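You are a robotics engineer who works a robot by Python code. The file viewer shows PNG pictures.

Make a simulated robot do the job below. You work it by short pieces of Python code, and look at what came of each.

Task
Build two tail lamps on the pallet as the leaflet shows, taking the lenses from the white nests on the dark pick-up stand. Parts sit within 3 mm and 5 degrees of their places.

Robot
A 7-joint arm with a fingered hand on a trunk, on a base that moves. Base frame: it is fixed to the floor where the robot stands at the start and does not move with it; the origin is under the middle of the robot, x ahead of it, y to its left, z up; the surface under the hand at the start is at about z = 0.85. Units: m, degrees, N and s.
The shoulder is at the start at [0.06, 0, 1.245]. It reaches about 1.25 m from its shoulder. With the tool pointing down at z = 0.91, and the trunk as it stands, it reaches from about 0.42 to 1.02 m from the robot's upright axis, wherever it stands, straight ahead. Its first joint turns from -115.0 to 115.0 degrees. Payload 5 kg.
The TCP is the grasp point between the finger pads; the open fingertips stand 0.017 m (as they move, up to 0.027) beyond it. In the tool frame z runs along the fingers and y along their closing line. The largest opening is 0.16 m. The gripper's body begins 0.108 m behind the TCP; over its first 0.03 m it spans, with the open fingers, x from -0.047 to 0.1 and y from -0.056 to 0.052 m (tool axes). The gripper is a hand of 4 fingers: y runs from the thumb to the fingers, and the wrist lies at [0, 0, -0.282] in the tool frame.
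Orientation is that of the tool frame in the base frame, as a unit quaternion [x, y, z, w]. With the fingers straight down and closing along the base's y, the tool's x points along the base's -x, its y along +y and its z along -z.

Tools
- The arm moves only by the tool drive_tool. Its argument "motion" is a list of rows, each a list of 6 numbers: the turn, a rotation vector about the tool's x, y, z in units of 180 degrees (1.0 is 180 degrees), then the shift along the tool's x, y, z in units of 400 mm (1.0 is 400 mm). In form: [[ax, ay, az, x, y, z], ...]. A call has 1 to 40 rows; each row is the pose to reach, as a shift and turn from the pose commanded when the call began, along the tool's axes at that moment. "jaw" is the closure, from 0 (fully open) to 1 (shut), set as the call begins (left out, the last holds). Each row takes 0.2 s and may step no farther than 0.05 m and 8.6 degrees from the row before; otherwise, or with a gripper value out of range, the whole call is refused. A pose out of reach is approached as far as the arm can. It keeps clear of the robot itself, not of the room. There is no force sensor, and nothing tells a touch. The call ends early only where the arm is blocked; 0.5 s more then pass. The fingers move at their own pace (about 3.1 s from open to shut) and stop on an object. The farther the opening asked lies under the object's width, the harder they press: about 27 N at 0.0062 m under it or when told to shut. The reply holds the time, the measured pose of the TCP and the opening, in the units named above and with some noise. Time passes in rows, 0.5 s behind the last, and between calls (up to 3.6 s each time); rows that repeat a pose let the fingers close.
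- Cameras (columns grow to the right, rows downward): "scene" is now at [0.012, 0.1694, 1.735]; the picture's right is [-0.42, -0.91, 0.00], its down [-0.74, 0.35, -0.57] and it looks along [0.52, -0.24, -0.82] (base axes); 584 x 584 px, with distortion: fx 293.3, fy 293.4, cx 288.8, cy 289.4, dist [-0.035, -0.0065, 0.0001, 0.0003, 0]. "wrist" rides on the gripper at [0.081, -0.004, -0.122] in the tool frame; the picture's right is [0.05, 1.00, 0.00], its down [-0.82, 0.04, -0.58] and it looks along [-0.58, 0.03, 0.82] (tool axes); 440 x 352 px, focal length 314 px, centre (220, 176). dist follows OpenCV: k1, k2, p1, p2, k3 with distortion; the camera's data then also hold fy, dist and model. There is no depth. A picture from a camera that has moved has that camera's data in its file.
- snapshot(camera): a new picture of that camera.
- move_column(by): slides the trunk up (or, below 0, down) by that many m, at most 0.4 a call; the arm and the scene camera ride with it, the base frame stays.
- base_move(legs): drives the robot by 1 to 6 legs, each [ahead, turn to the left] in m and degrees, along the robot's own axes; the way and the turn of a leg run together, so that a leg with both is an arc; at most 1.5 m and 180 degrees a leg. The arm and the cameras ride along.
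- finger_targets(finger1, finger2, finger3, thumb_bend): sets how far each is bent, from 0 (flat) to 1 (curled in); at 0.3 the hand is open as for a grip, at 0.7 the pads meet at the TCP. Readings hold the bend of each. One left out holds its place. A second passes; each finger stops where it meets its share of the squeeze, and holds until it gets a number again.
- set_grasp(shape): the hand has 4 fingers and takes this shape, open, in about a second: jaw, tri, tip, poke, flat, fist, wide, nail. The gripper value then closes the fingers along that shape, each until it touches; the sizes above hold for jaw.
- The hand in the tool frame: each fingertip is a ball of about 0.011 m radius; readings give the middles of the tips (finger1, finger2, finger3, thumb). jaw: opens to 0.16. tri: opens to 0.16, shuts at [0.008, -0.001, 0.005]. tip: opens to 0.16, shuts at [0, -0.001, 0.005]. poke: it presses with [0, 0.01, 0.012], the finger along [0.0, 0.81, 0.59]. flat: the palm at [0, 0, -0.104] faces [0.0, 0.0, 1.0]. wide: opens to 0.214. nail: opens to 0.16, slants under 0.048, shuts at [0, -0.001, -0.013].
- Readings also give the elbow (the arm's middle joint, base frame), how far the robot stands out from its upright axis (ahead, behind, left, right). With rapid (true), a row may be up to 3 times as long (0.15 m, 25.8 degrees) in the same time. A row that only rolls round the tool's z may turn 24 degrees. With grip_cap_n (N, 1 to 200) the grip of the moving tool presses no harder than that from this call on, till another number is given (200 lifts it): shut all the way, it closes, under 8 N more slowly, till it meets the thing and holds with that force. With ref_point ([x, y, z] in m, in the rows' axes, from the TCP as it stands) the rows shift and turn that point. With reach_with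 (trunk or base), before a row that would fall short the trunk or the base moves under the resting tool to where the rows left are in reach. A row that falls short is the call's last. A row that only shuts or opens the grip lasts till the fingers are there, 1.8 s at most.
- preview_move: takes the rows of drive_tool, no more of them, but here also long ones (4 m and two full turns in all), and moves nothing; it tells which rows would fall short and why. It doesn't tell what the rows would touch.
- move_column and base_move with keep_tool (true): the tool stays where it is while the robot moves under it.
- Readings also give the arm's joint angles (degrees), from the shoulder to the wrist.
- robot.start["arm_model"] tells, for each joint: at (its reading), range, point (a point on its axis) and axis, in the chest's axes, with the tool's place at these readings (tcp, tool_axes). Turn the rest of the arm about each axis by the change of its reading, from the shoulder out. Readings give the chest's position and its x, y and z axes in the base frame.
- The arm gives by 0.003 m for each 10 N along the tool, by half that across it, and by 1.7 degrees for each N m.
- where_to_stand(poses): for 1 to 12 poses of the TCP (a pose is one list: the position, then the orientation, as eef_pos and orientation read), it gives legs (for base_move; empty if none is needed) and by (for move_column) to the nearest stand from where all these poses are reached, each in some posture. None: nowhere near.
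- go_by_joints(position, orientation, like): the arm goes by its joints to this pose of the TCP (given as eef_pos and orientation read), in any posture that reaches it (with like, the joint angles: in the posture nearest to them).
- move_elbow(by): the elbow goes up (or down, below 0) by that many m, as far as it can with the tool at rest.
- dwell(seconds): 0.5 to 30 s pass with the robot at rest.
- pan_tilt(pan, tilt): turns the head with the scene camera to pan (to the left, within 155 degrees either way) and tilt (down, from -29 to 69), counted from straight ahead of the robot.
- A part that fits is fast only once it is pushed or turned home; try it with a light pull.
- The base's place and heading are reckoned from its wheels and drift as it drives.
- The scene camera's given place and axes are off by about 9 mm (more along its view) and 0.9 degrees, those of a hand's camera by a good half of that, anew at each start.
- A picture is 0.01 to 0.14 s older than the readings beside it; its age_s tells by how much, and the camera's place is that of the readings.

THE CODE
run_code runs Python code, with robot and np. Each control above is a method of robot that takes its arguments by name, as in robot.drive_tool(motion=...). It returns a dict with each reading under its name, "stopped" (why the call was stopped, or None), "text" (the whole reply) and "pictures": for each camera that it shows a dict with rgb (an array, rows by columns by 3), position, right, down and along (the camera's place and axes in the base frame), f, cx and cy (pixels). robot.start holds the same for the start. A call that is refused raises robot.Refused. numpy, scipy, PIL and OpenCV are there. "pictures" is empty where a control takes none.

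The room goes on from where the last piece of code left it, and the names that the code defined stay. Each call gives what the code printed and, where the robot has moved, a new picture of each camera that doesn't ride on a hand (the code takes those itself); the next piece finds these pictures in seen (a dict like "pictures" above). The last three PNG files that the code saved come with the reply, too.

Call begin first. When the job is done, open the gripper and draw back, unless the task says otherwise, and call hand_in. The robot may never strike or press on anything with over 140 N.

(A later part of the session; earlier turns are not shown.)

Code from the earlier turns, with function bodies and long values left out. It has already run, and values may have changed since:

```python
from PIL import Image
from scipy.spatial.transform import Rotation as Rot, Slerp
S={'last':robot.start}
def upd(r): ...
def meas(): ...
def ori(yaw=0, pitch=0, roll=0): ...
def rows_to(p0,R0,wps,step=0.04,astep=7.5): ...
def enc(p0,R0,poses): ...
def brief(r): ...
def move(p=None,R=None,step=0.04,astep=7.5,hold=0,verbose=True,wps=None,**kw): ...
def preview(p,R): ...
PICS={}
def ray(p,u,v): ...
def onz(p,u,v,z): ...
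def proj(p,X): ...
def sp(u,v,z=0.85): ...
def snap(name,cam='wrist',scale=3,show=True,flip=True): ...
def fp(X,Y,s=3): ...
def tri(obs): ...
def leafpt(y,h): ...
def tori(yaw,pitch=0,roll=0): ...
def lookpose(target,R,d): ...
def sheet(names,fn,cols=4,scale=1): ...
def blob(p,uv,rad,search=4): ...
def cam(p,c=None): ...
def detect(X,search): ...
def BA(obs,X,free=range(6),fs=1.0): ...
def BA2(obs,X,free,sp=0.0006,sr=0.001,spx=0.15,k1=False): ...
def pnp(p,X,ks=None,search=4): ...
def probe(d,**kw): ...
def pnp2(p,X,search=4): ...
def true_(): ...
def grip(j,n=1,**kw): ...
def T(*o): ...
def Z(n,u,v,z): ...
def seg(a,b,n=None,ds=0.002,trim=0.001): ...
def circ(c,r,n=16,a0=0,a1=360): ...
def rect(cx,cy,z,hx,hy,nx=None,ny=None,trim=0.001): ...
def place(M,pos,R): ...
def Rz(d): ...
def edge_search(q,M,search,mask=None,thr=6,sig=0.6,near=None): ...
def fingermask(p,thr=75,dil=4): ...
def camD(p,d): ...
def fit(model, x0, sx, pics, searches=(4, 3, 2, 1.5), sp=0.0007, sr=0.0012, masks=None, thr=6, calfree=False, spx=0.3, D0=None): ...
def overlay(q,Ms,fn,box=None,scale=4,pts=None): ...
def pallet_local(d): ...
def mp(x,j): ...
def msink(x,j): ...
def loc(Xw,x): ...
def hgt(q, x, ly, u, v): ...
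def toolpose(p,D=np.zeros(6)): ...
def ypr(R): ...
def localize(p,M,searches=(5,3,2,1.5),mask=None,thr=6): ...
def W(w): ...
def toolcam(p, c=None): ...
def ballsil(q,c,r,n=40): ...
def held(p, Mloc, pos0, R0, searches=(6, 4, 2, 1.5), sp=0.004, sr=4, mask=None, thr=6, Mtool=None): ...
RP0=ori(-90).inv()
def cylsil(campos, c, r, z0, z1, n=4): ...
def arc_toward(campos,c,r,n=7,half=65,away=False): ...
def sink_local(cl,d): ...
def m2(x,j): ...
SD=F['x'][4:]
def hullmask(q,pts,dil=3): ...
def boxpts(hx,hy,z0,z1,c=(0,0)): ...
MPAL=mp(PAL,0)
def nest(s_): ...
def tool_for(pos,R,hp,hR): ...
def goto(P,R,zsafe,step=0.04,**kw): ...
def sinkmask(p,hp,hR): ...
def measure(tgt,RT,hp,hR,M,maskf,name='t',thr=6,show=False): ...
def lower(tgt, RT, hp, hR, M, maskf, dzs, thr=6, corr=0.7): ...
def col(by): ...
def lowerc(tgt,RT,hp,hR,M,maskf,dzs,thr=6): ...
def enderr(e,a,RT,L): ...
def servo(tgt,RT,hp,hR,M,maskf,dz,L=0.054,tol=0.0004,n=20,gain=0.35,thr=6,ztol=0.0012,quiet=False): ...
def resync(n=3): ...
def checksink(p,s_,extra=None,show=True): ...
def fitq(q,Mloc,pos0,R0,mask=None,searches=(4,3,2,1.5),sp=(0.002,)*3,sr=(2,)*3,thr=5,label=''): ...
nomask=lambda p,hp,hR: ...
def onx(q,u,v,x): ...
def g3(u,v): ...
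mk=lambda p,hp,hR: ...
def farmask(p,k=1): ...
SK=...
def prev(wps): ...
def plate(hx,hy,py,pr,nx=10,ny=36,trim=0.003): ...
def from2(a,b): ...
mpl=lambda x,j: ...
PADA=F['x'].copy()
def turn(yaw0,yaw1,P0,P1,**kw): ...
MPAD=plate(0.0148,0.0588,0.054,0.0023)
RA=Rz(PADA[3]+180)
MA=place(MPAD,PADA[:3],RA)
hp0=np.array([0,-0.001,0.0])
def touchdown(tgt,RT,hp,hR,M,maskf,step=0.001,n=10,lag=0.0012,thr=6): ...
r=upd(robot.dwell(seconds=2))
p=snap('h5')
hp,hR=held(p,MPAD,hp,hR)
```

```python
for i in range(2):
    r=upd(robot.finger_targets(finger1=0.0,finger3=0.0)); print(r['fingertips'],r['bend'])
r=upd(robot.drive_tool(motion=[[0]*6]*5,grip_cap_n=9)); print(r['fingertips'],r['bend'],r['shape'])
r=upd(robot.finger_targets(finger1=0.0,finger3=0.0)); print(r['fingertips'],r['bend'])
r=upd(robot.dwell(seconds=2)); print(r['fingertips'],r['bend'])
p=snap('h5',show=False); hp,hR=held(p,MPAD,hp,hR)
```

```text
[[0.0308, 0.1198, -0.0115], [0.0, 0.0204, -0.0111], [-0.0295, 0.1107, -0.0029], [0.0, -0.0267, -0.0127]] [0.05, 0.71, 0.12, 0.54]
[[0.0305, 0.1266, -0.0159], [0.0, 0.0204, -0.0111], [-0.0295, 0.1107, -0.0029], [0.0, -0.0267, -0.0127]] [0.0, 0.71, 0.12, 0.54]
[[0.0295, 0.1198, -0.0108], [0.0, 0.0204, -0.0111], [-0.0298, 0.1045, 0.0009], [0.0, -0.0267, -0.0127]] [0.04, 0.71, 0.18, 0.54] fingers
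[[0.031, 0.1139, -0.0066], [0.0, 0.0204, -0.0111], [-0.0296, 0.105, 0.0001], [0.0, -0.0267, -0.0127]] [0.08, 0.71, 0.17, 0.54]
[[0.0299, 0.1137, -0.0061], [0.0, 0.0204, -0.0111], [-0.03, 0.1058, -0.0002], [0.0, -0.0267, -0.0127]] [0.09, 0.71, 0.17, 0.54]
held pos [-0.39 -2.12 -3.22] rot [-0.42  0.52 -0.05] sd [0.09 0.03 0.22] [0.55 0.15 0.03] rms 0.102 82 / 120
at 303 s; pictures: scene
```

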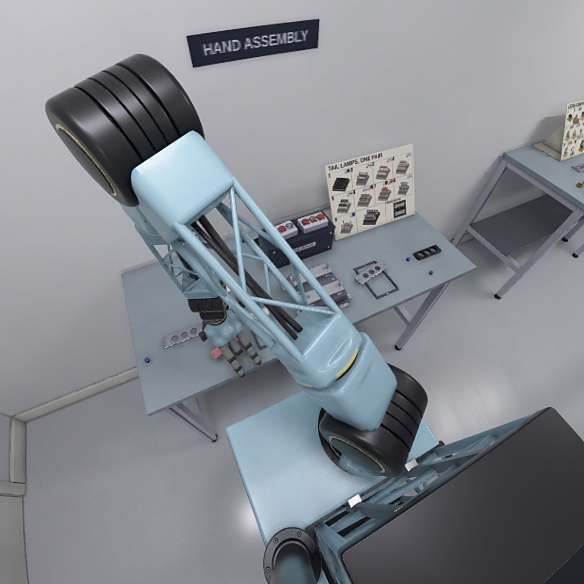

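```python
r=grip(1.0,6,grip_cap_n=4); print(r['fingertips'],r['bend'],r['shape'],r['width'])
r=upd(robot.dwell(seconds=3)); print(r['fingertips'],r['bend'])
p=snap('h5',show=False); hp,hR=held(p,MPAD,hp,hR)
```

```text
[[0.0297, 0.1088, -0.0017], [0.0, 0.0204, -0.0111], [-0.0294, 0.1059, -0.0013], [0.0, -0.0247, -0.0139]] [0.14, 0.71, 0.18, 0.55] nail 0.0196
[[0.0304, 0.1083, -0.0005], [0.0, 0.0204, -0.0111], [-0.0294, 0.1059, -0.0013], [0.0, -0.0247, -0.0139]] [0.14, 0.71, 0.18, 0.55]
held pos [-0.46 -1.63 -2.61] rot [-0.75  0.36 -0.03] sd [0.1  0.03 0.23] [0.56 0.15 0.03] rms 0.135 82 / 120
at 307 s; pictures: scene
```

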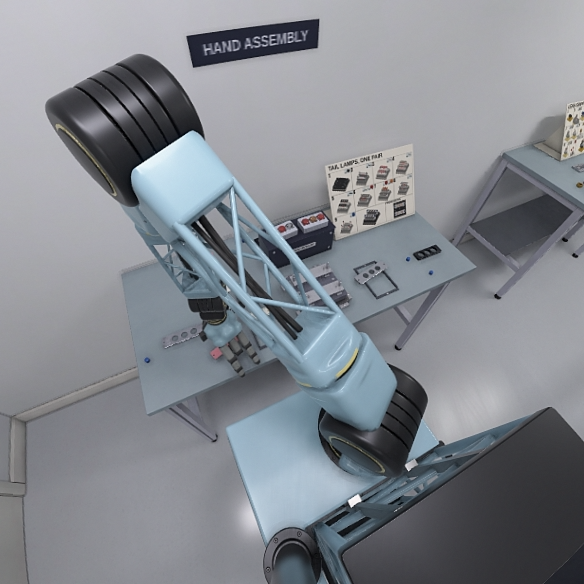

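```python
def occl(cp,Pts,box):
    c,R,h=box; o=R.inv().apply(cp-c); e=R.inv().apply(Pts-c); d=e-o
    with np.errstate(divide='ignore',invalid='ignore'):
        t1=(-np.array(h)-o)/d; t2=(np.array(h)-o)/d
    tn=np.nanmax(np.minimum(t1,t2),1); tf=np.nanmin(np.maximum(t1,t2),1)
    return (tn<tf)&(tn<1)&(tf>0)
S['stack']={1:0.0,-1:0.0}; S['stackw']={1:0.015,-1:0.015}; S['bez']={}
def landmarks(p,extra=None):
    cp=cam(p)['position']; out=[]; solid=[]
    for k,(c,R) in SK.items():
        solid.append((k,'sink',(c-[0,0,.008],R,(.0228,.0758,.0088))))
        for s_ in(-1,1): solid.append((k,'post',(c+R.apply([0,s_*.068,.017]),R,(.0055,.0055,.017))))
        if S['stack'][k]>0: solid.append((k,'stack',(c+[0,0,S['stack'][k]/2],R,(S['stackw'][k]+.001,.060,S['stack'][k]/2+.0008))))
        if k in S['bez']: solid.append((k,'bez',(c+[0,0,.023],R,(.0228,.0758,.003))))
    def vis(M,skip):
        m=np.zeros(len(M),bool)
        for k,n_,b in solid:
            if (k,n_) not in skip: m|=occl(cp,M[:,:3],b)
        return M[~m]
    out.append(vis(MPAL,[]))
    for k,(c,R) in SK.items():
        cl=R.inv().apply(cp-c); out.append(vis(place(rect(0,0,0,0.022,0.075,16,50,0.002),c,R),[(k,'sink')]))
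        py,pr,ph=SD[:3]
        for s_ in(-1,1):
            o=np.vstack([arc_toward(cl,(0,s_*py,0),pr),cylsil(cl,(0,s_*py),pr,0.003,ph-0.003),cylsil(cl,(0,s_*py),0.0024,0.023,0.029,3)])
            out.append(vis(place(o,c,R),[(k,'sink'),(k,'post')]))
    return np.vstack(out)
def platemask(hx,hy,th):
    return lambda p,hp,hR: hullmask(toolcam(p),hR.apply(boxpts(hx,hy,-th,0))+hp,3)
def showfit(fn='a.png',extra=[]):
    F=S['F']; p=S['p']; e,nr,ok,_=F['E'][0]; M=S['M']
    overlay(camD(p,F['D'][0]),[M[ok]]+extra,fn,box=(0,0,440,352),scale=3)
def measure(tgt,RT,hp,hR,M,maskf,name='t',thr=6,show=False):
    p=snap(name,show=show); m=fingermask(p)|maskf(p,hp,hR); Mw=M(p) if callable(M) else M
    F=localize(p,Mw,mask=m,thr=thr); t,Rt=toolpose(p,F['D'][0]); S['F']=F; S['p']=p; S['M']=Mw; S['true']=(t,Rt)
    return t+Rt.apply(hp)-tgt,(Rt*hR*RT.inv()).as_rotvec(),F
def pintops(k,h=0.0115): return np.vstack([place(circ((0,s_*0.054,h),0.0012,10),*SK[k]) for s_ in(-1,1)])
k=1; TH=0.001
tgt=SK[k][0]+[0,0,TH]; RT=Rot.from_euler('y',8,degrees=True)*SK[k][1]*Rz(180)
Pt,Rt_=tool_for(tgt+[0,0,0.04],RT,hp,hR)
move(S['cmd'][0]+[0,0,0.03],step=0.008,verbose=False)
goto(Pt,Rt_,0.98,step=0.02)
p=snap('t',show=False); hp,hR=held(p,MPAD,hp,hR); mk=platemask(.015,.059,TH)
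e,a,F=measure(tgt,RT,hp,hR,landmarks,mk); print(e*1e3,np.degrees(a),F['rms'],F['n'],S['last']['fingertips']); showfit(extra=[pintops(k)])
```

```text
t=314.0 pos=[0.5846, -0.1907, 0.9501] yaw/pitch/roll=[89.6, 0.1, 7.2] w=0.0196 stopped=None j=[-9.0, 43.1, -35.2, 114.7, 33.5, 40.3, 132.5] err mm [ 1.  -0.1  0.3]
held pos [-0.49 -1.57 -2.18] rot [-0.46 -0.02 -0.07] sd [0.08 0.03 0.2 ] [0.55 0.14 0.04] rms 0.153 97 / 120
[-0.06419751 -0.92884299 40.27566381] [ 0.41299172 -0.27257528  0.14234923] 0.26626991068953576 170 [[0.0304, 0.1083, -0.0005], [0.0, 0.0204, -0.0111], [-0.0294, 0.1059, -0.0013], [0.0, -0.0247, -0.0139]]
at 314 s; pictures: scene, a.png
```

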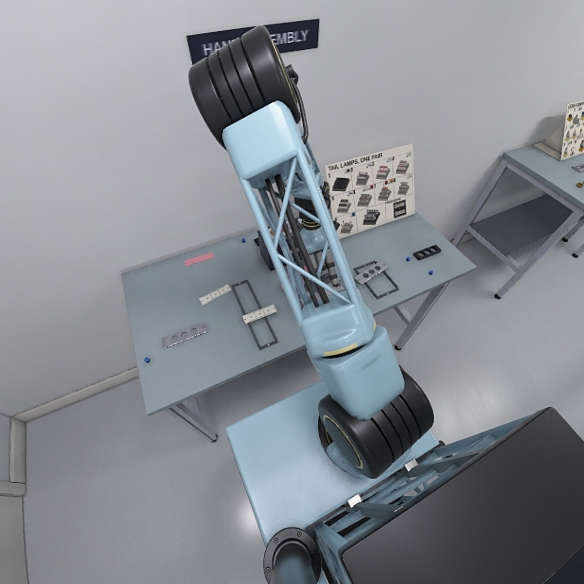

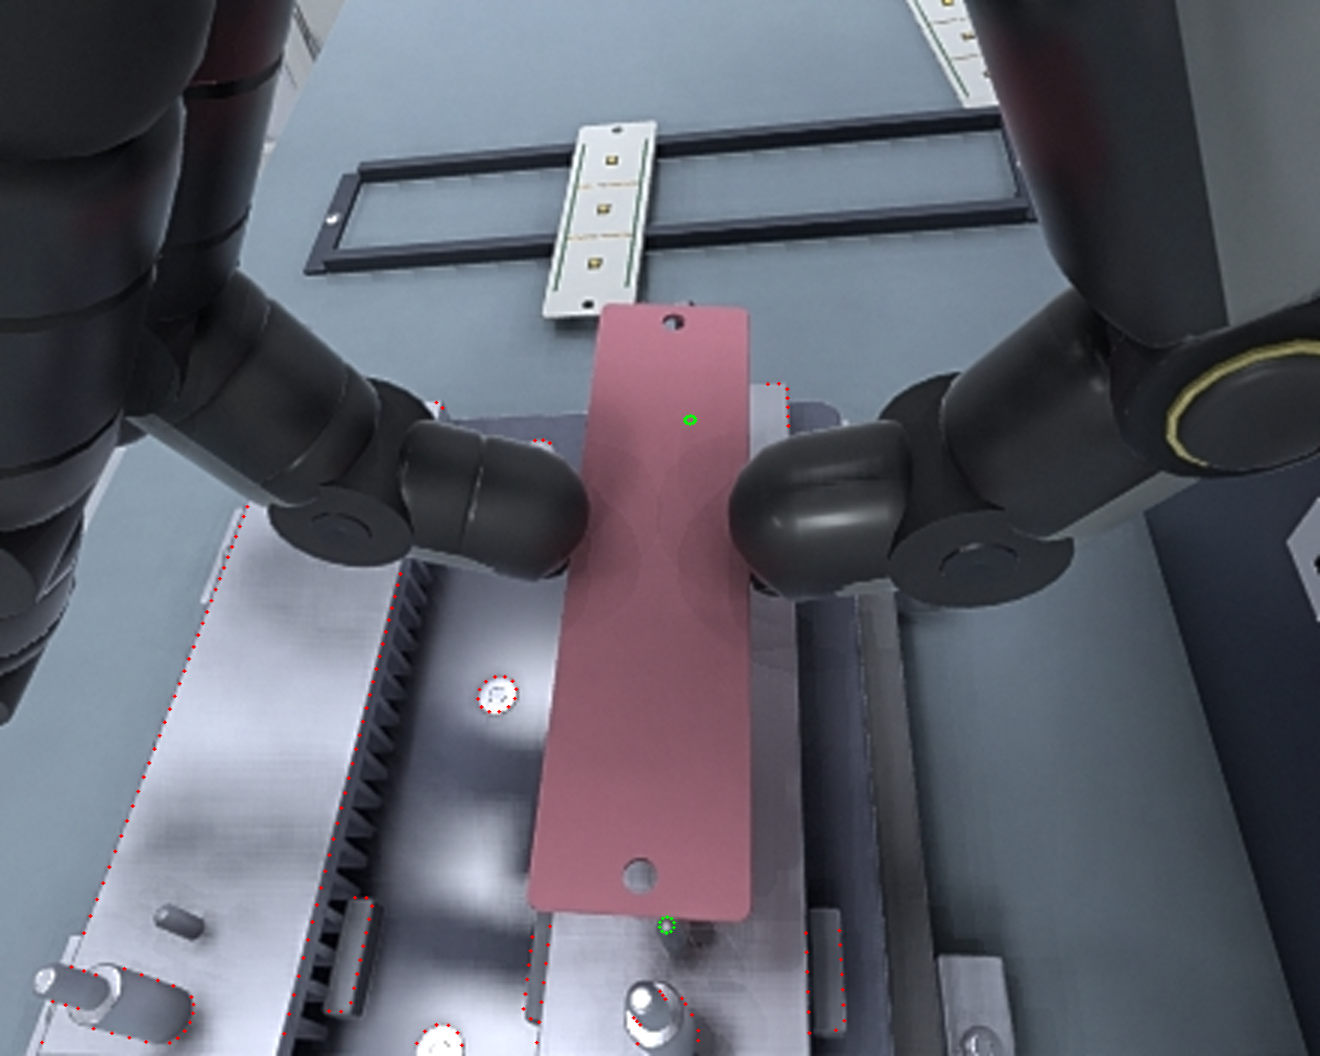

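```python
def zoomends(fn,k,hp,hR,hy=0.054,h=0.0115,sc=10,w=30):
    p=S['p']; q=camD(p,S['F']['D'][0]); t,Rt=S['true']; ims=[]
    for s_ in (1,-1):
        c=t+Rt.apply(hp+hR.apply([0,s_*hy,0])); u,v=(np.array([440,352])-proj(q,c)[0]).astype(int)
        v=min(v,352-w)
        tops=np.vstack([place(circ((0,s2*hy,h),0.0012,10),*SK[k]) for s2 in(-1,1)])
        ims.append(overlay(q,[tops],None,box=(u-w,v-w,u+w,v+w),scale=sc))
    Image.fromarray(np.hstack(ims)).save(fn)
servo(tgt,RT,hp,hR,landmarks,mk,0.036,tol=0.0012,quiet=True)
lower(tgt,RT,hp,hR,landmarks,mk,[-0.012,-0.009])
hp,hR=held(S['p'],MPAD,hp,hR)
ok,e,a=servo(tgt,RT,hp,hR,landmarks,mk,0.0145,tol=0.0004,n=25,gain=0.25,quiet=True)
showfit(extra=[pintops(k)]); zoomends('b.png',k,hp,hR)
```

```text
servo 0 [ 0.08 -1.01 40.48] [ 0.39 -0.29  0.11] end 1.02 0.29 160
 servo 2 [-0.62 -0.48 35.7 ] [ 0.32 -0.39  0.12] end 0.87 0.3 168
 lower -12.0 [-1.45 -0.44 22.78] [ 0.24 -0.5   0.13] 0.22 176 0.0196 None
 lower -9.0 [ 0.21  0.21 13.69] [ 0.17 -0.6   0.13] 0.17 224 0.0196 None
held pos [-0.61 -1.58 -2.39] rot [ 0.22  0.28 -0.02] sd [0.09 0.03 0.22] [0.64 0.15 0.04] rms 0.161 91 / 120
 servo 0 [ 0.27  0.27 14.06] [-0.19 -1.32  0.14] end 0.49 0.18 212
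 servo 24 [-0.78 -0.33 14.47] [ 0.08 -1.05  0.15] end 0.98 0.23 232
at 327 s; pictures: scene, a.png, b.png
```

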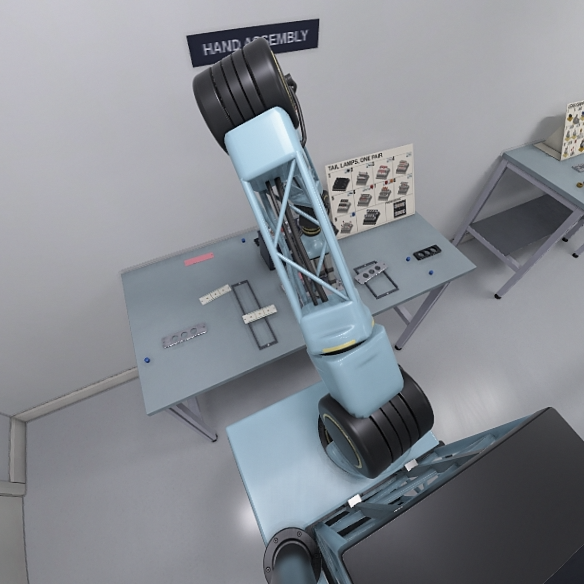

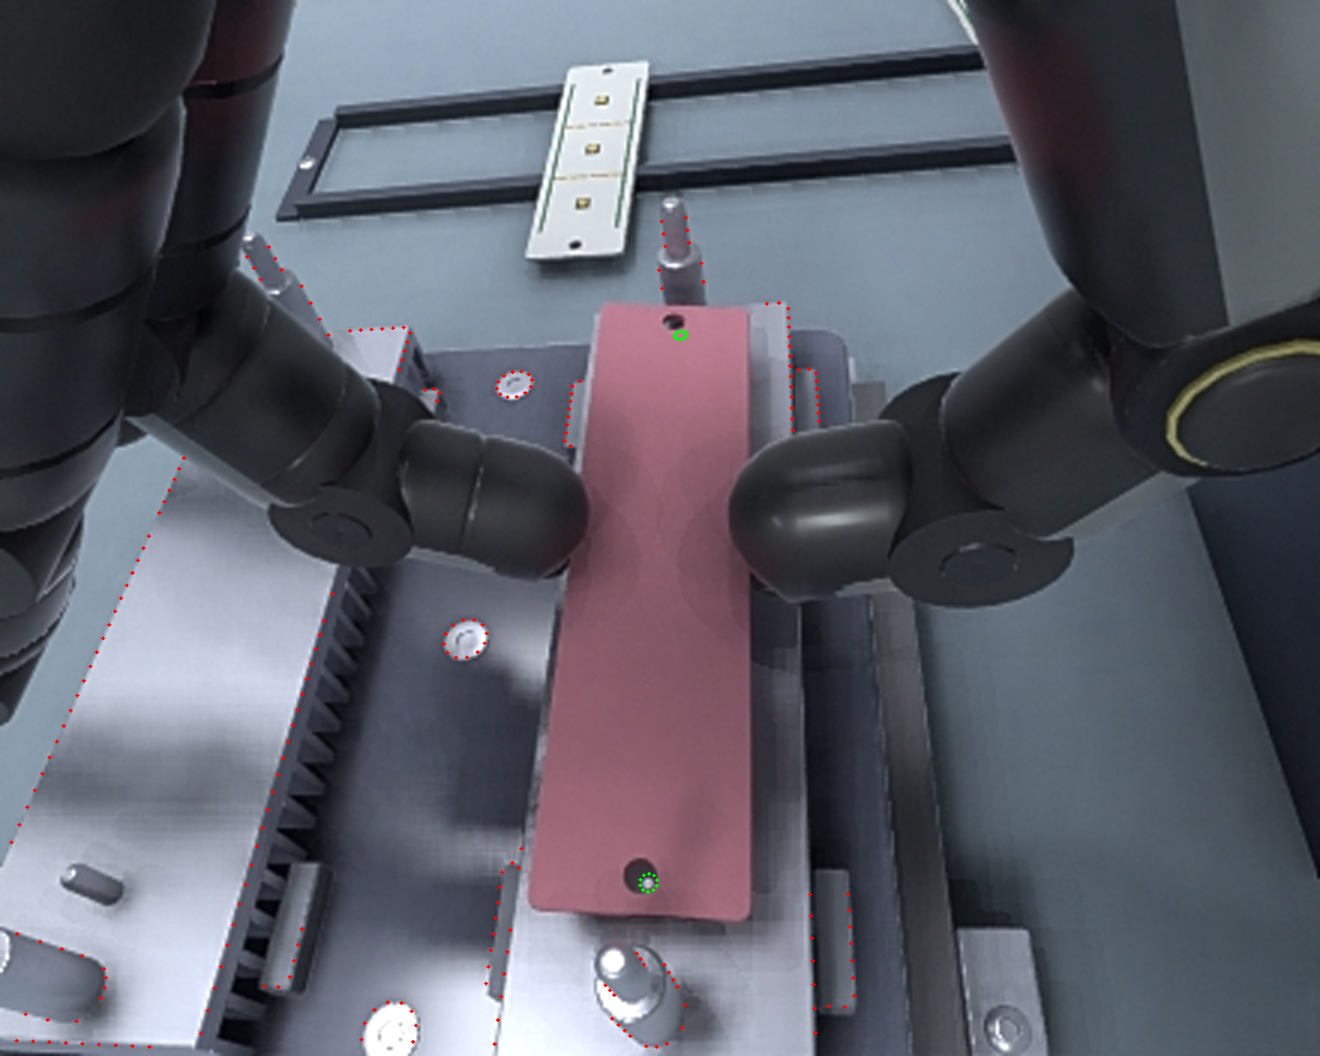

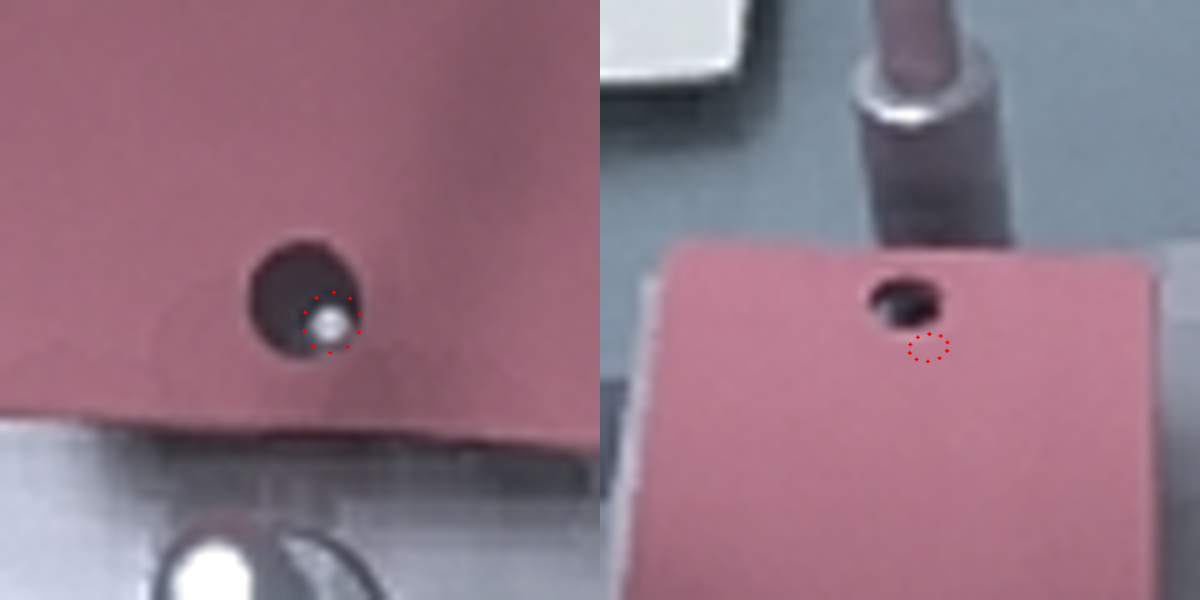

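```python
ok,e,a=servo(tgt,RT,hp,hR,landmarks,mk,0.0135,tol=0.0006,n=25,gain=0.3,quiet=True)
if ok:
    for d in (-0.003,-0.003):
        lowerc(tgt,RT,hp,hR,landmarks,mk,[d]); held(S['p'],MPAD,hp,hR)
    zoomends('b.png',k,hp,hR)
```

```text
servo 0 [-0.79 -0.32 14.68] [ 0.02 -1.12  0.16] end 0.99 0.21 209
 servo 8 [-0.32 -0.05 13.68] [-0.1  -1.22  0.15] end 0.46 0.19 215
 col -3.0 [ 0.68 -0.42 11.19] [-0.13 -1.21  0.09] 0.18 234 0.0195 None
held pos [-0.7  -1.52 -2.29] rot [-0.25  0.63 -0.02] sd [0.09 0.03 0.2 ] [0.58 0.13 0.03] rms 0.122 93 / 120
 col -3.0 [-0.25 -0.66  8.05] [-0.22 -1.19  0.03] 0.23 237 0.0195 None
held pos [-0.74 -1.54 -2.37] rot [-0.22  1.14  0.04] sd [0.09 0.03 0.22] [0.56 0.14 0.04] rms 0.181 91 / 120
at 331 s; pictures: scene, b.png
```

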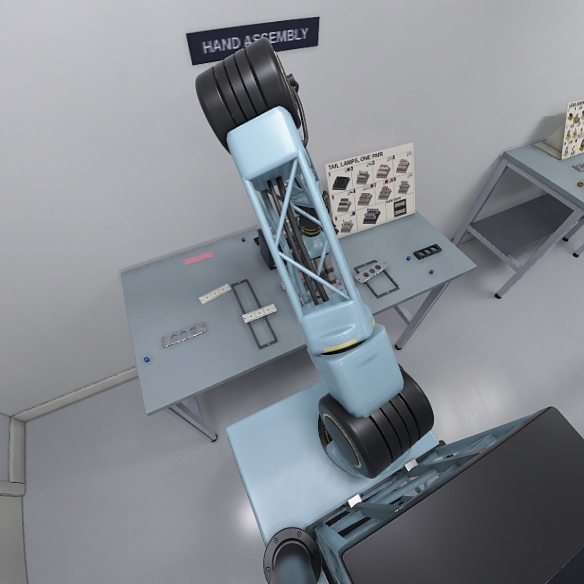

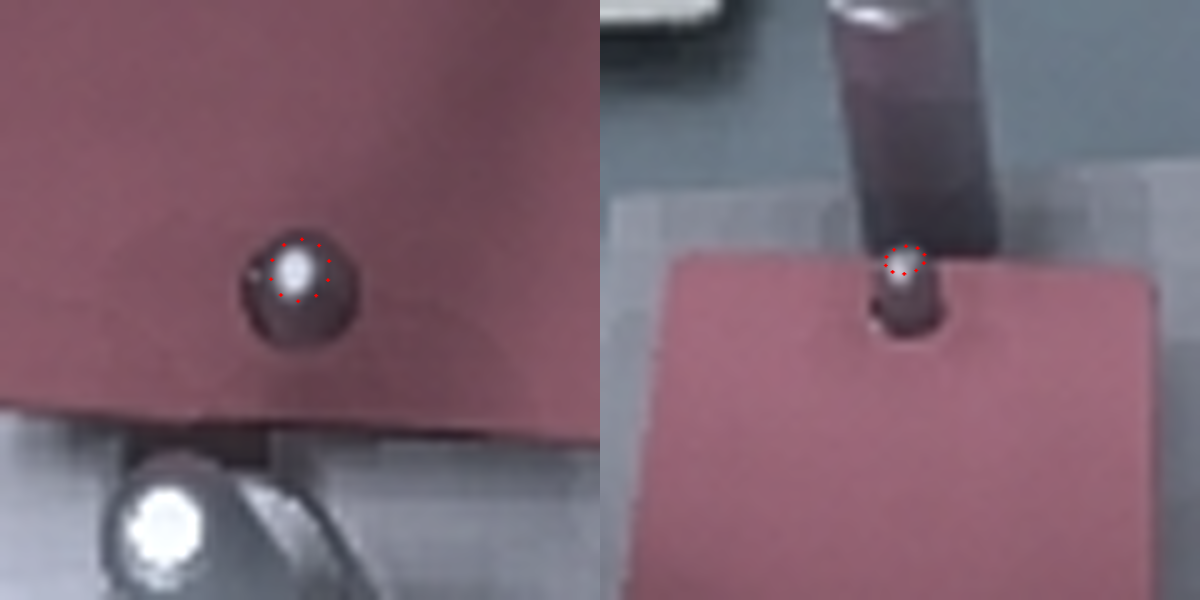

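```python
for d in (-0.0025,-0.002):
    lowerc(tgt,RT,hp,hR,landmarks,mk,[d]); held(S['p'],MPAD,hp,hR); print(S['last']['fingertips'])
r=grip(W(0.038),8); print(r['width'],r['fingertips'])
snap('t')
col(0.0105); move(S['cmd'][0]+[0,0,0.04],step=0.01)
S['stack'][1]=0.001
def checkpart(k,Mloc,h,name='t',show=True,thr=5):
    p=snap(name,show=show); F=localize(p,landmarks(p),mask=fingermask(p)); q=camD(p,F['D'][0]); S['q']=q
    return fitq(q,Mloc,SK[k][0]+[0,0,h],SK[k][1],label=f'lamp {k}',thr=thr)
checkpart(1,MPAD,0.001,'t2')
```

```text
col -2.5 [-0.09 -0.8   5.44] [-0.02 -1.06  0.07] 0.24 264 0.0195 None
held pos [-0.56 -1.63 -2.73] rot [-0.59  1.28  0.15] sd [0.08 0.03 0.18] [0.57 0.12 0.03] rms 0.147 96 / 120
[[0.0304, 0.1083, -0.0005], [0.0, 0.0204, -0.0111], [-0.0294, 0.1059, -0.0013], [0.0, -0.0247, -0.0139]]
 col -2.0 [ 0.25 -0.52  3.9 ] [-0.11 -1.08  0.02] 0.22 243 0.0197 None
held pos [-0.29 -1.45 -2.66] rot [0.37 0.9  0.2 ] sd [0.09 0.03 0.21] [0.53 0.14 0.04] rms 0.199 90 / 120
[[0.0304, 0.1083, -0.0005], [0.0, 0.0204, -0.0111], [-0.0294, 0.1059, -0.0013], [0.0, -0.0247, -0.0139]]
0.0384 [[0.0298, 0.1248, -0.0148], [-0.0004, 0.0302, -0.0129], [-0.0295, 0.1246, -0.0143], [0.0004, -0.0322, -0.0146]]
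t=337.8 pos=[0.5843, -0.1904, 0.9632] yaw/pitch/roll=[89.6, 0.1, 7.1] w=0.0384 stopped=None j=[-9.6, 41.6, -36.0, 114.8, 32.1, 41.4, 133.6] err mm [-0.6 -1.3  0.4]
lamp 1 dpos [ 0.01 -1.38  3.55] drot [-0.86  0.58  0.05] rms 0.157 115 / 120
at 338 s; pictures: scene, t.png, t2.png
```

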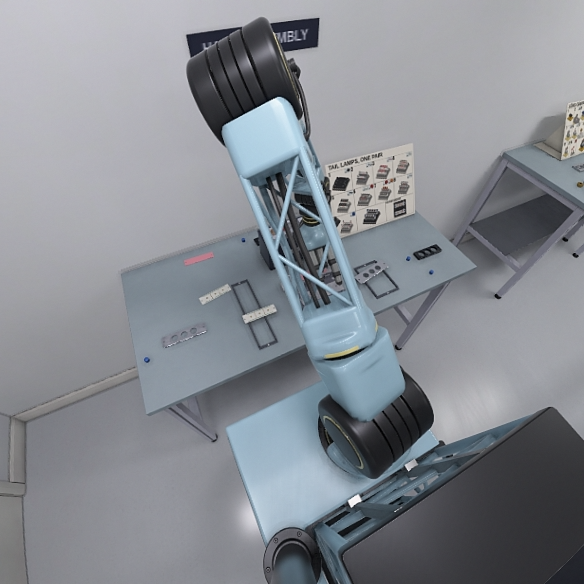

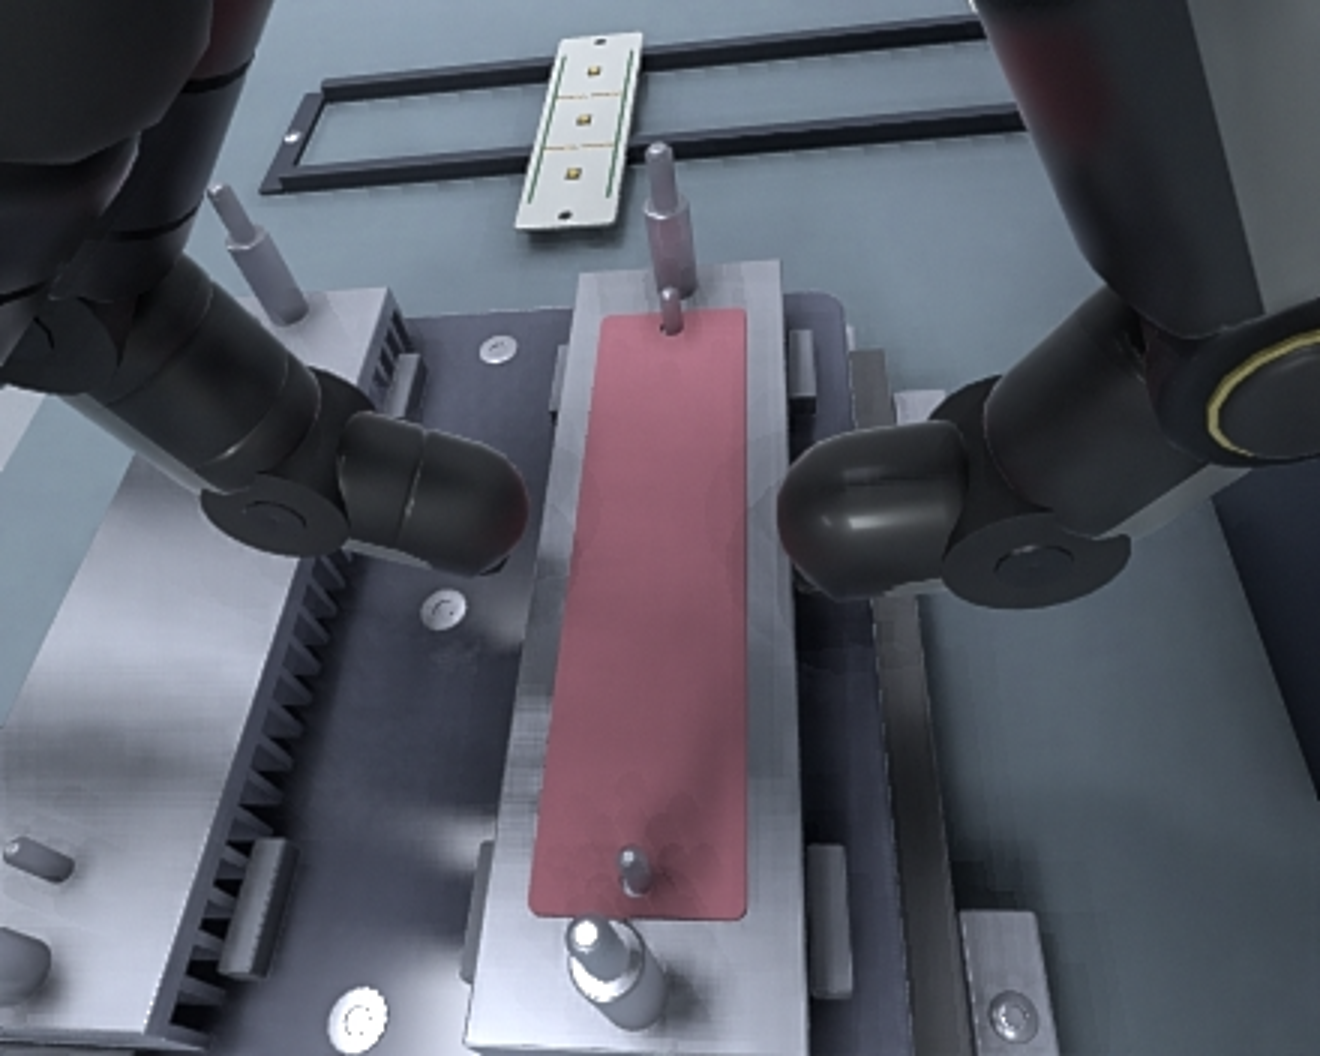

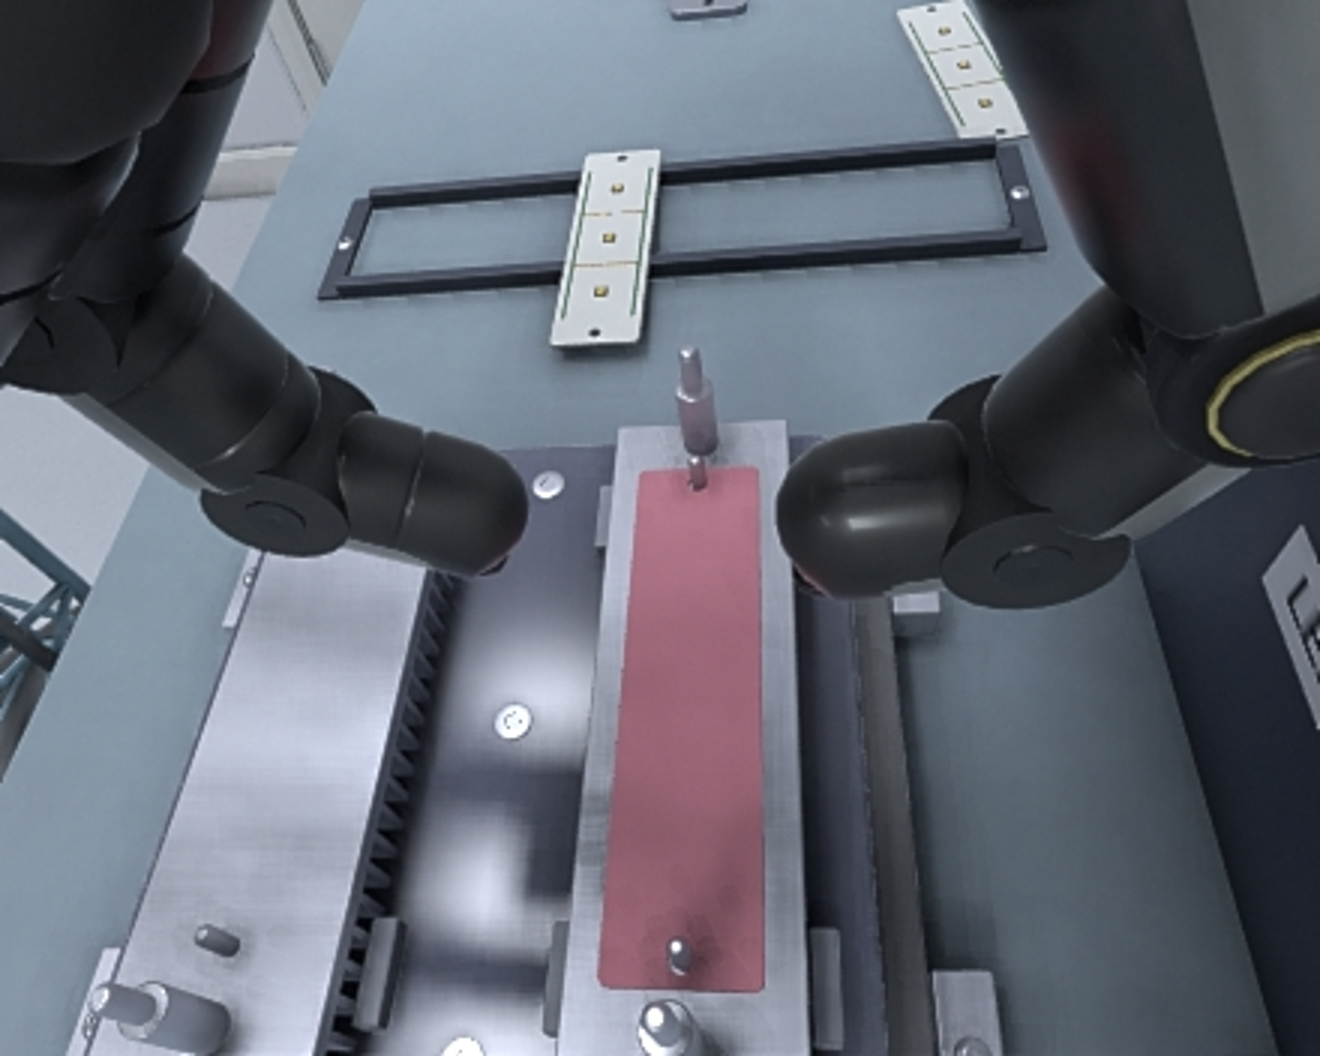

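```python
move(S['cmd'][0]+[0,0,0.03],ori(90),verbose=False); upd(robot.set_grasp(shape='jaw')); grip(0)
C=np.array([0.56,-0.19,0.911])
move(lookpose(C,ori(90,0),0.24),ori(90,0),hold=2); snap('m0',show=False)
turn(-270,-90,S['cmd'][0]+[0,0,0.04],[0.53,-0.15,1.03])
R=ori(-90,15); move(lookpose(C,R,0.24),R,hold=2); snap('m1',show=False)
move([0.5,-0.15,1.02],ori(-45,10),verbose=False)
R=ori(0,30); move(lookpose(C+[0.02,0,0],R,0.27),R,hold=2); snap('m2')
Image.fromarray(PICS['m2']['rgb'][::-1,::-1][120:230,100:340]).resize((1440,660),Image.BICUBIC).save('a.png')
```

```text
t=340.9 pos=[0.5625, -0.2494, 0.9846] yaw/pitch/roll=[90.0, 0.3, 0.0] w=0.1599 stopped=None j=[-1.3, 36.2, -34.2, 119.1, 35.7, 35.2, 122.1] err mm [-0.7 -1.9 -0.3]
t=346.1 pos=[0.53, -0.1523, 1.0303] yaw/pitch/roll=[-89.7, 0.3, 0.2] w=0.1599 stopped=None j=[24.3, 22.3, 7.5, 128.3, -6.2, 29.4, -12.3] err mm [ 0.  -2.3  0.3]
t=347.3 pos=[0.5579, -0.1174, 0.9685] yaw/pitch/roll=[-90.0, 14.9, 0.1] w=0.1599 stopped=None j=[5.7, 30.4, 0.7, 128.0, -38.3, 25.0, 30.2] err mm [ 1.1 -2.1  1.1]
t=351.2 pos=[0.4824, -0.176, 0.9895] yaw/pitch/roll=[-21.6, 20.5, 2.4] w=0.1599 stopped=None j=[-1.2, 23.9, -28.2, 146.7, -57.6, -16.5, -32.6] err mm [16.4 18.1 30.8]
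at 351 s; pictures: scene, m2.png, a.png
```

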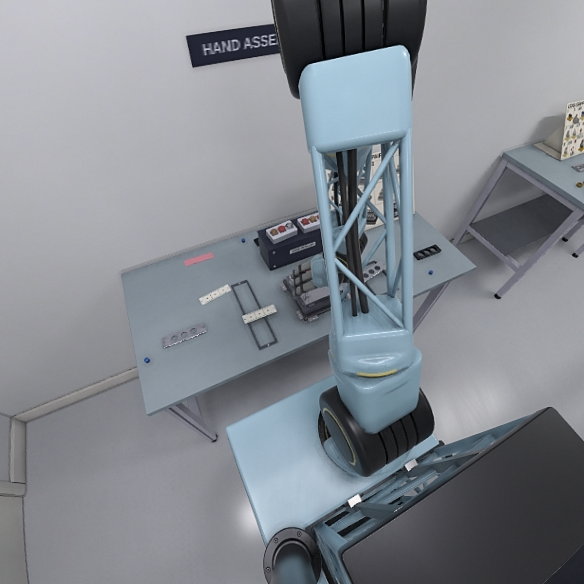

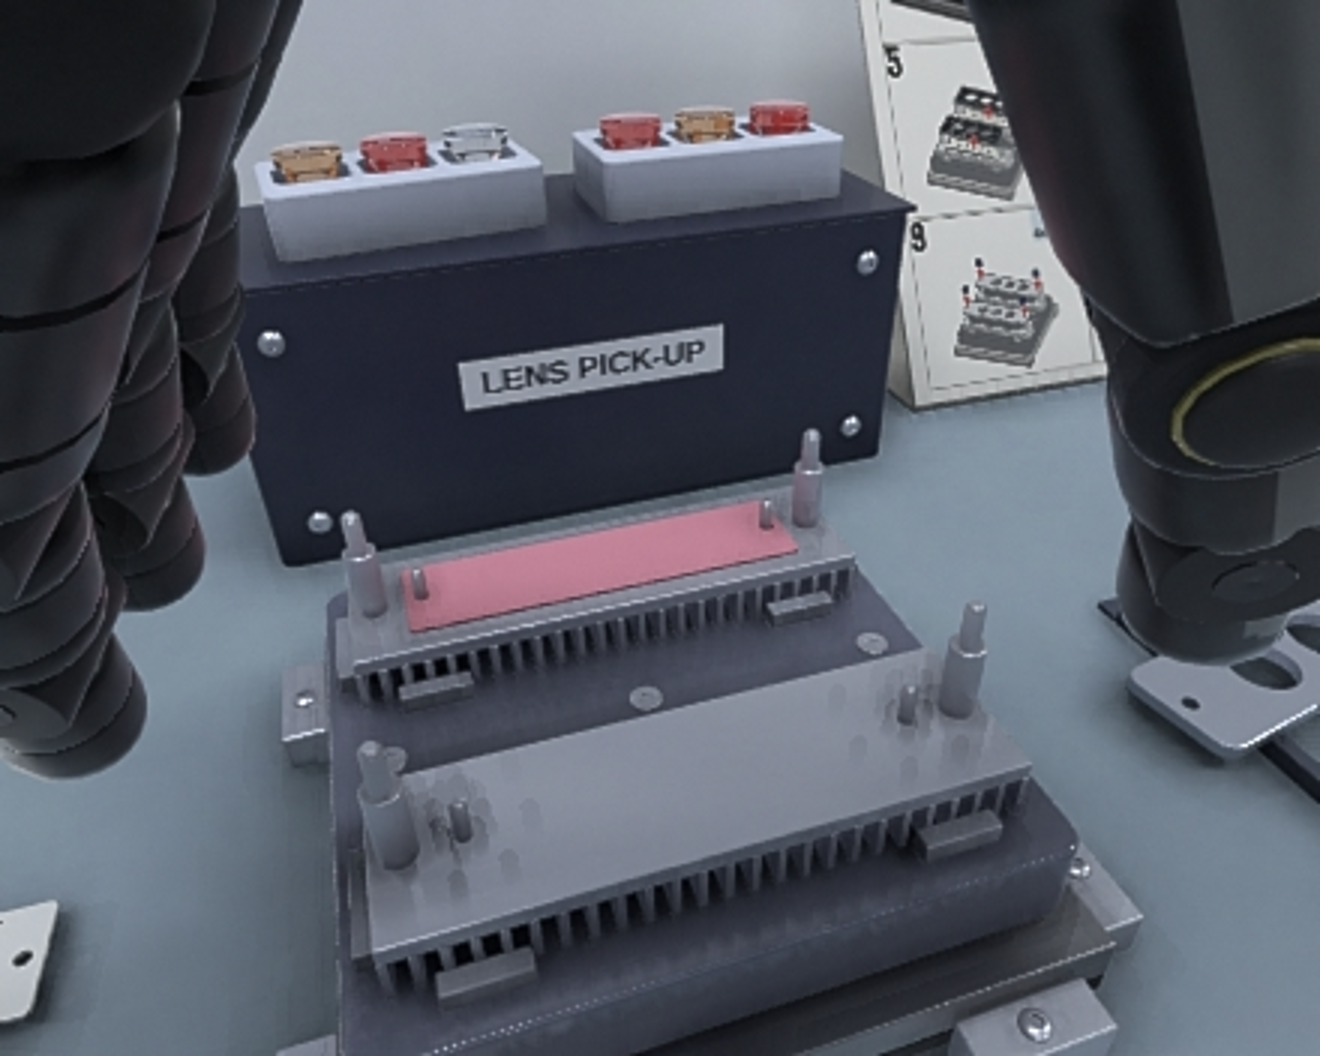

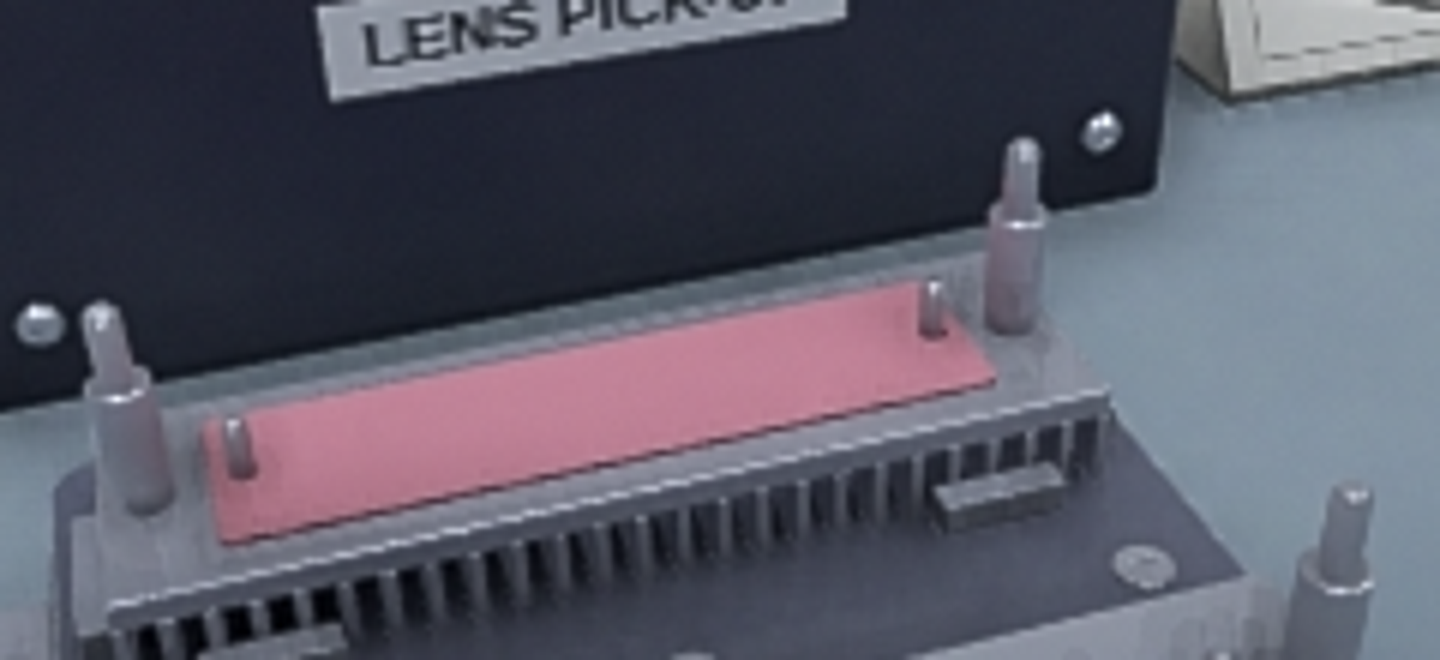

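```python
print(S['last']['text'][-300:], [k_ for k_ in S['last']])
S['cmd']=meas()
_move=move
def move(*a,**kw):
    r=_move(*a,**kw); e=np.linalg.norm(meas()[0]-S['cmd'][0]); ea=np.degrees((meas()[1]*S['cmd'][1].inv()).magnitude())
    if r['stopped'] or e>0.009 or ea>3:
        print('SHORT',round(e*1e3,1),round(ea,1),r['text'][-250:]); S['cmd']=meas(); raise RuntimeError('move fell short')
    return r
pp=[PICS[n] for n in('m0','m1','m2','t2','k0','k1','k2')]
Ls=[landmarks(p) for p in pp]
def assign(M):
    g=np.zeros(len(M),int)
    for k_ in SK:
        l=SK[k_][1].inv().apply(M[:,:3]-SK[k_][0]); g[(np.abs(l[:,0])<.0223)&(np.abs(l[:,1])<.0753)&(l[:,2]>-.001)]=k_
    return g
Gs=[assign(L) for L in Ls]; MP2=rect(0,0,0,.0148,.0588,10,36,.003)
def mj(x,j):
    M=Ls[j].copy()
    for i,k_ in enumerate((1,-1)):
        m=Gs[j]==k_; L=M[m].copy(); L[:,:3]-=SK[k_][0]; M[m]=place(L,SK[k_][0]+x[4*i:4*i+3],Rz(x[4*i+3]))
    if j<4: M=np.vstack([M,place(rect(0,0,0,x[12],x[13],10,36,.003),SK[1][0]+x[8:11],Rz(x[11])*SK[1][1])])
    return M
F=fit(mj,[0]*8+[0,0,.001,0,.0148,.0588],[.001,.001,.001,.5]*3+[.0005,.0005],pp,searches=(3,2,1.5),sp=0.001)
print(np.round(F['x'][:12].reshape(3,4)*[1e3,1e3,1e3,1],2),F['x'][12:],F['rms']); print(np.round(F['D']*1e3,1))
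```

```text
l's z of: [350.0, -160.0]
trunk travel left (down, up): [-0.6, 0.39]
robot x, y, heading: [0.0017, -0.0004, 0.2]
stands out: [0.56, 0.31, 0.35, 0.35]
chest position: [-0.0004, -0.0002, 1.2442]
chest axes: [[1.0, 0.0, 0.0003], [0.0, 1.0, 0.0001], [-0.0003, -0.0001, 1.0]]
head pan, tilt: [-25.0, 55.0] ['stopped', 'text', 'time_s', 'eef_pos', 'orientation', 'width', 'shape', 'bend', 'fingertips', 'joint angles', 'elbow', 'out of reach, approached as far as the arm can', "joints allow a turn about the tool's z of", 'trunk travel left (down, up)', 'robot x, y, heading', 'stands out', 'chest position', 'chest axes', 'head pan, tilt', 'pictures']
[[-0.06  0.05  0.24 -0.01]
 [-0.03  0.14  0.38 -0.04]
 [-0.38 -0.39  1.91 -0.  ]] [0.01508541 0.05906847] 0.1459160031401491
[[-2.1  0.7  0.1 -1.2  0.6 -0.6]
 [-0.4  0.7 -0.6  0.1 -1.7 -1.8]
 [ 0.3 -0.5  0.8 -0.3  0.5 -0.2]
 [ 1.3  0.5  0.4 -2.4 -0.5  0. ]
 [-0.4  0.8  0.4  0.9 -1.1 -1.5]
 [-0.3  0.4 -1.4 -0.6 -1.2 -0.9]
 [-0.  -0.6 -1.4 -1.2 -0.7 -0.7]]
at 351 s; pictures: none, as the robot has not moved
```

```python
for i,k_ in enumerate((1,-1)): SK[k_]=(SK[k_][0]+F['x'][4*i:4*i+3],Rz(F['x'][4*i+3])*SK[k_][1])
MPAD=plate(0.015,0.059,0.054,0.0023); TH=0.0015; S['stack'][1]=0.0015
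move([0.55,-0.1,1.05],ori(-10,10))
move([0.75,0.155,1.03],ori(0,10))
upd(robot.set_grasp(shape='tip')); r=grip(W(0.055),12,grip_cap_n=200); print(r['fingertips'])
move([0.86,0.155,0.94],ori(0,20),step=0.025,hold=2); p1=snap('pb0')
move([0.893,0.155,0.895],ori(0,20),step=0.015,hold=2); p2=snap('pb1')
```

```text
t=354.4 pos=[0.5554, -0.099, 1.0473] yaw/pitch/roll=[-10.0, 9.8, -0.4] w=0.1599 stopped=None j=[-26.8, 23.3, -43.3, 133.2, -139.3, -24.6, 50.7] err mm [ 5.4  1.  -2.7]
t=356.7 pos=[0.7521, 0.1552, 1.0256] yaw/pitch/roll=[-0.1, 9.6, -0.6] w=0.1599 stopped=None j=[-42.8, 43.0, -39.9, 102.8, -140.8, -38.3, 73.0] err mm [ 2.1  0.2 -4.4]
[[0.0305, 0.1227, -0.0134], [-0.0001, 0.0384, 0.0056], [-0.0297, 0.1254, -0.0148], [0.0, -0.041, 0.0035]]
t=363.9 pos=[0.8598, 0.1574, 0.9361] yaw/pitch/roll=[-0.1, 19.7, -0.3] w=0.0564 stopped=None j=[-33.6, 53.6, -30.8, 93.1, -132.8, -24.7, 67.1] err mm [-0.2  2.4 -3.9]
t=365.3 pos=[0.8949, 0.1535, 0.893] yaw/pitch/roll=[0.1, 19.7, -0.4] w=0.0564 stopped=None j=[-31.2, 59.8, -30.0, 86.5, -131.1, -25.3, 66.7] err mm [ 1.9 -1.5 -2. ]
at 365 s; pictures: scene, pb0.png, pb1.png
```

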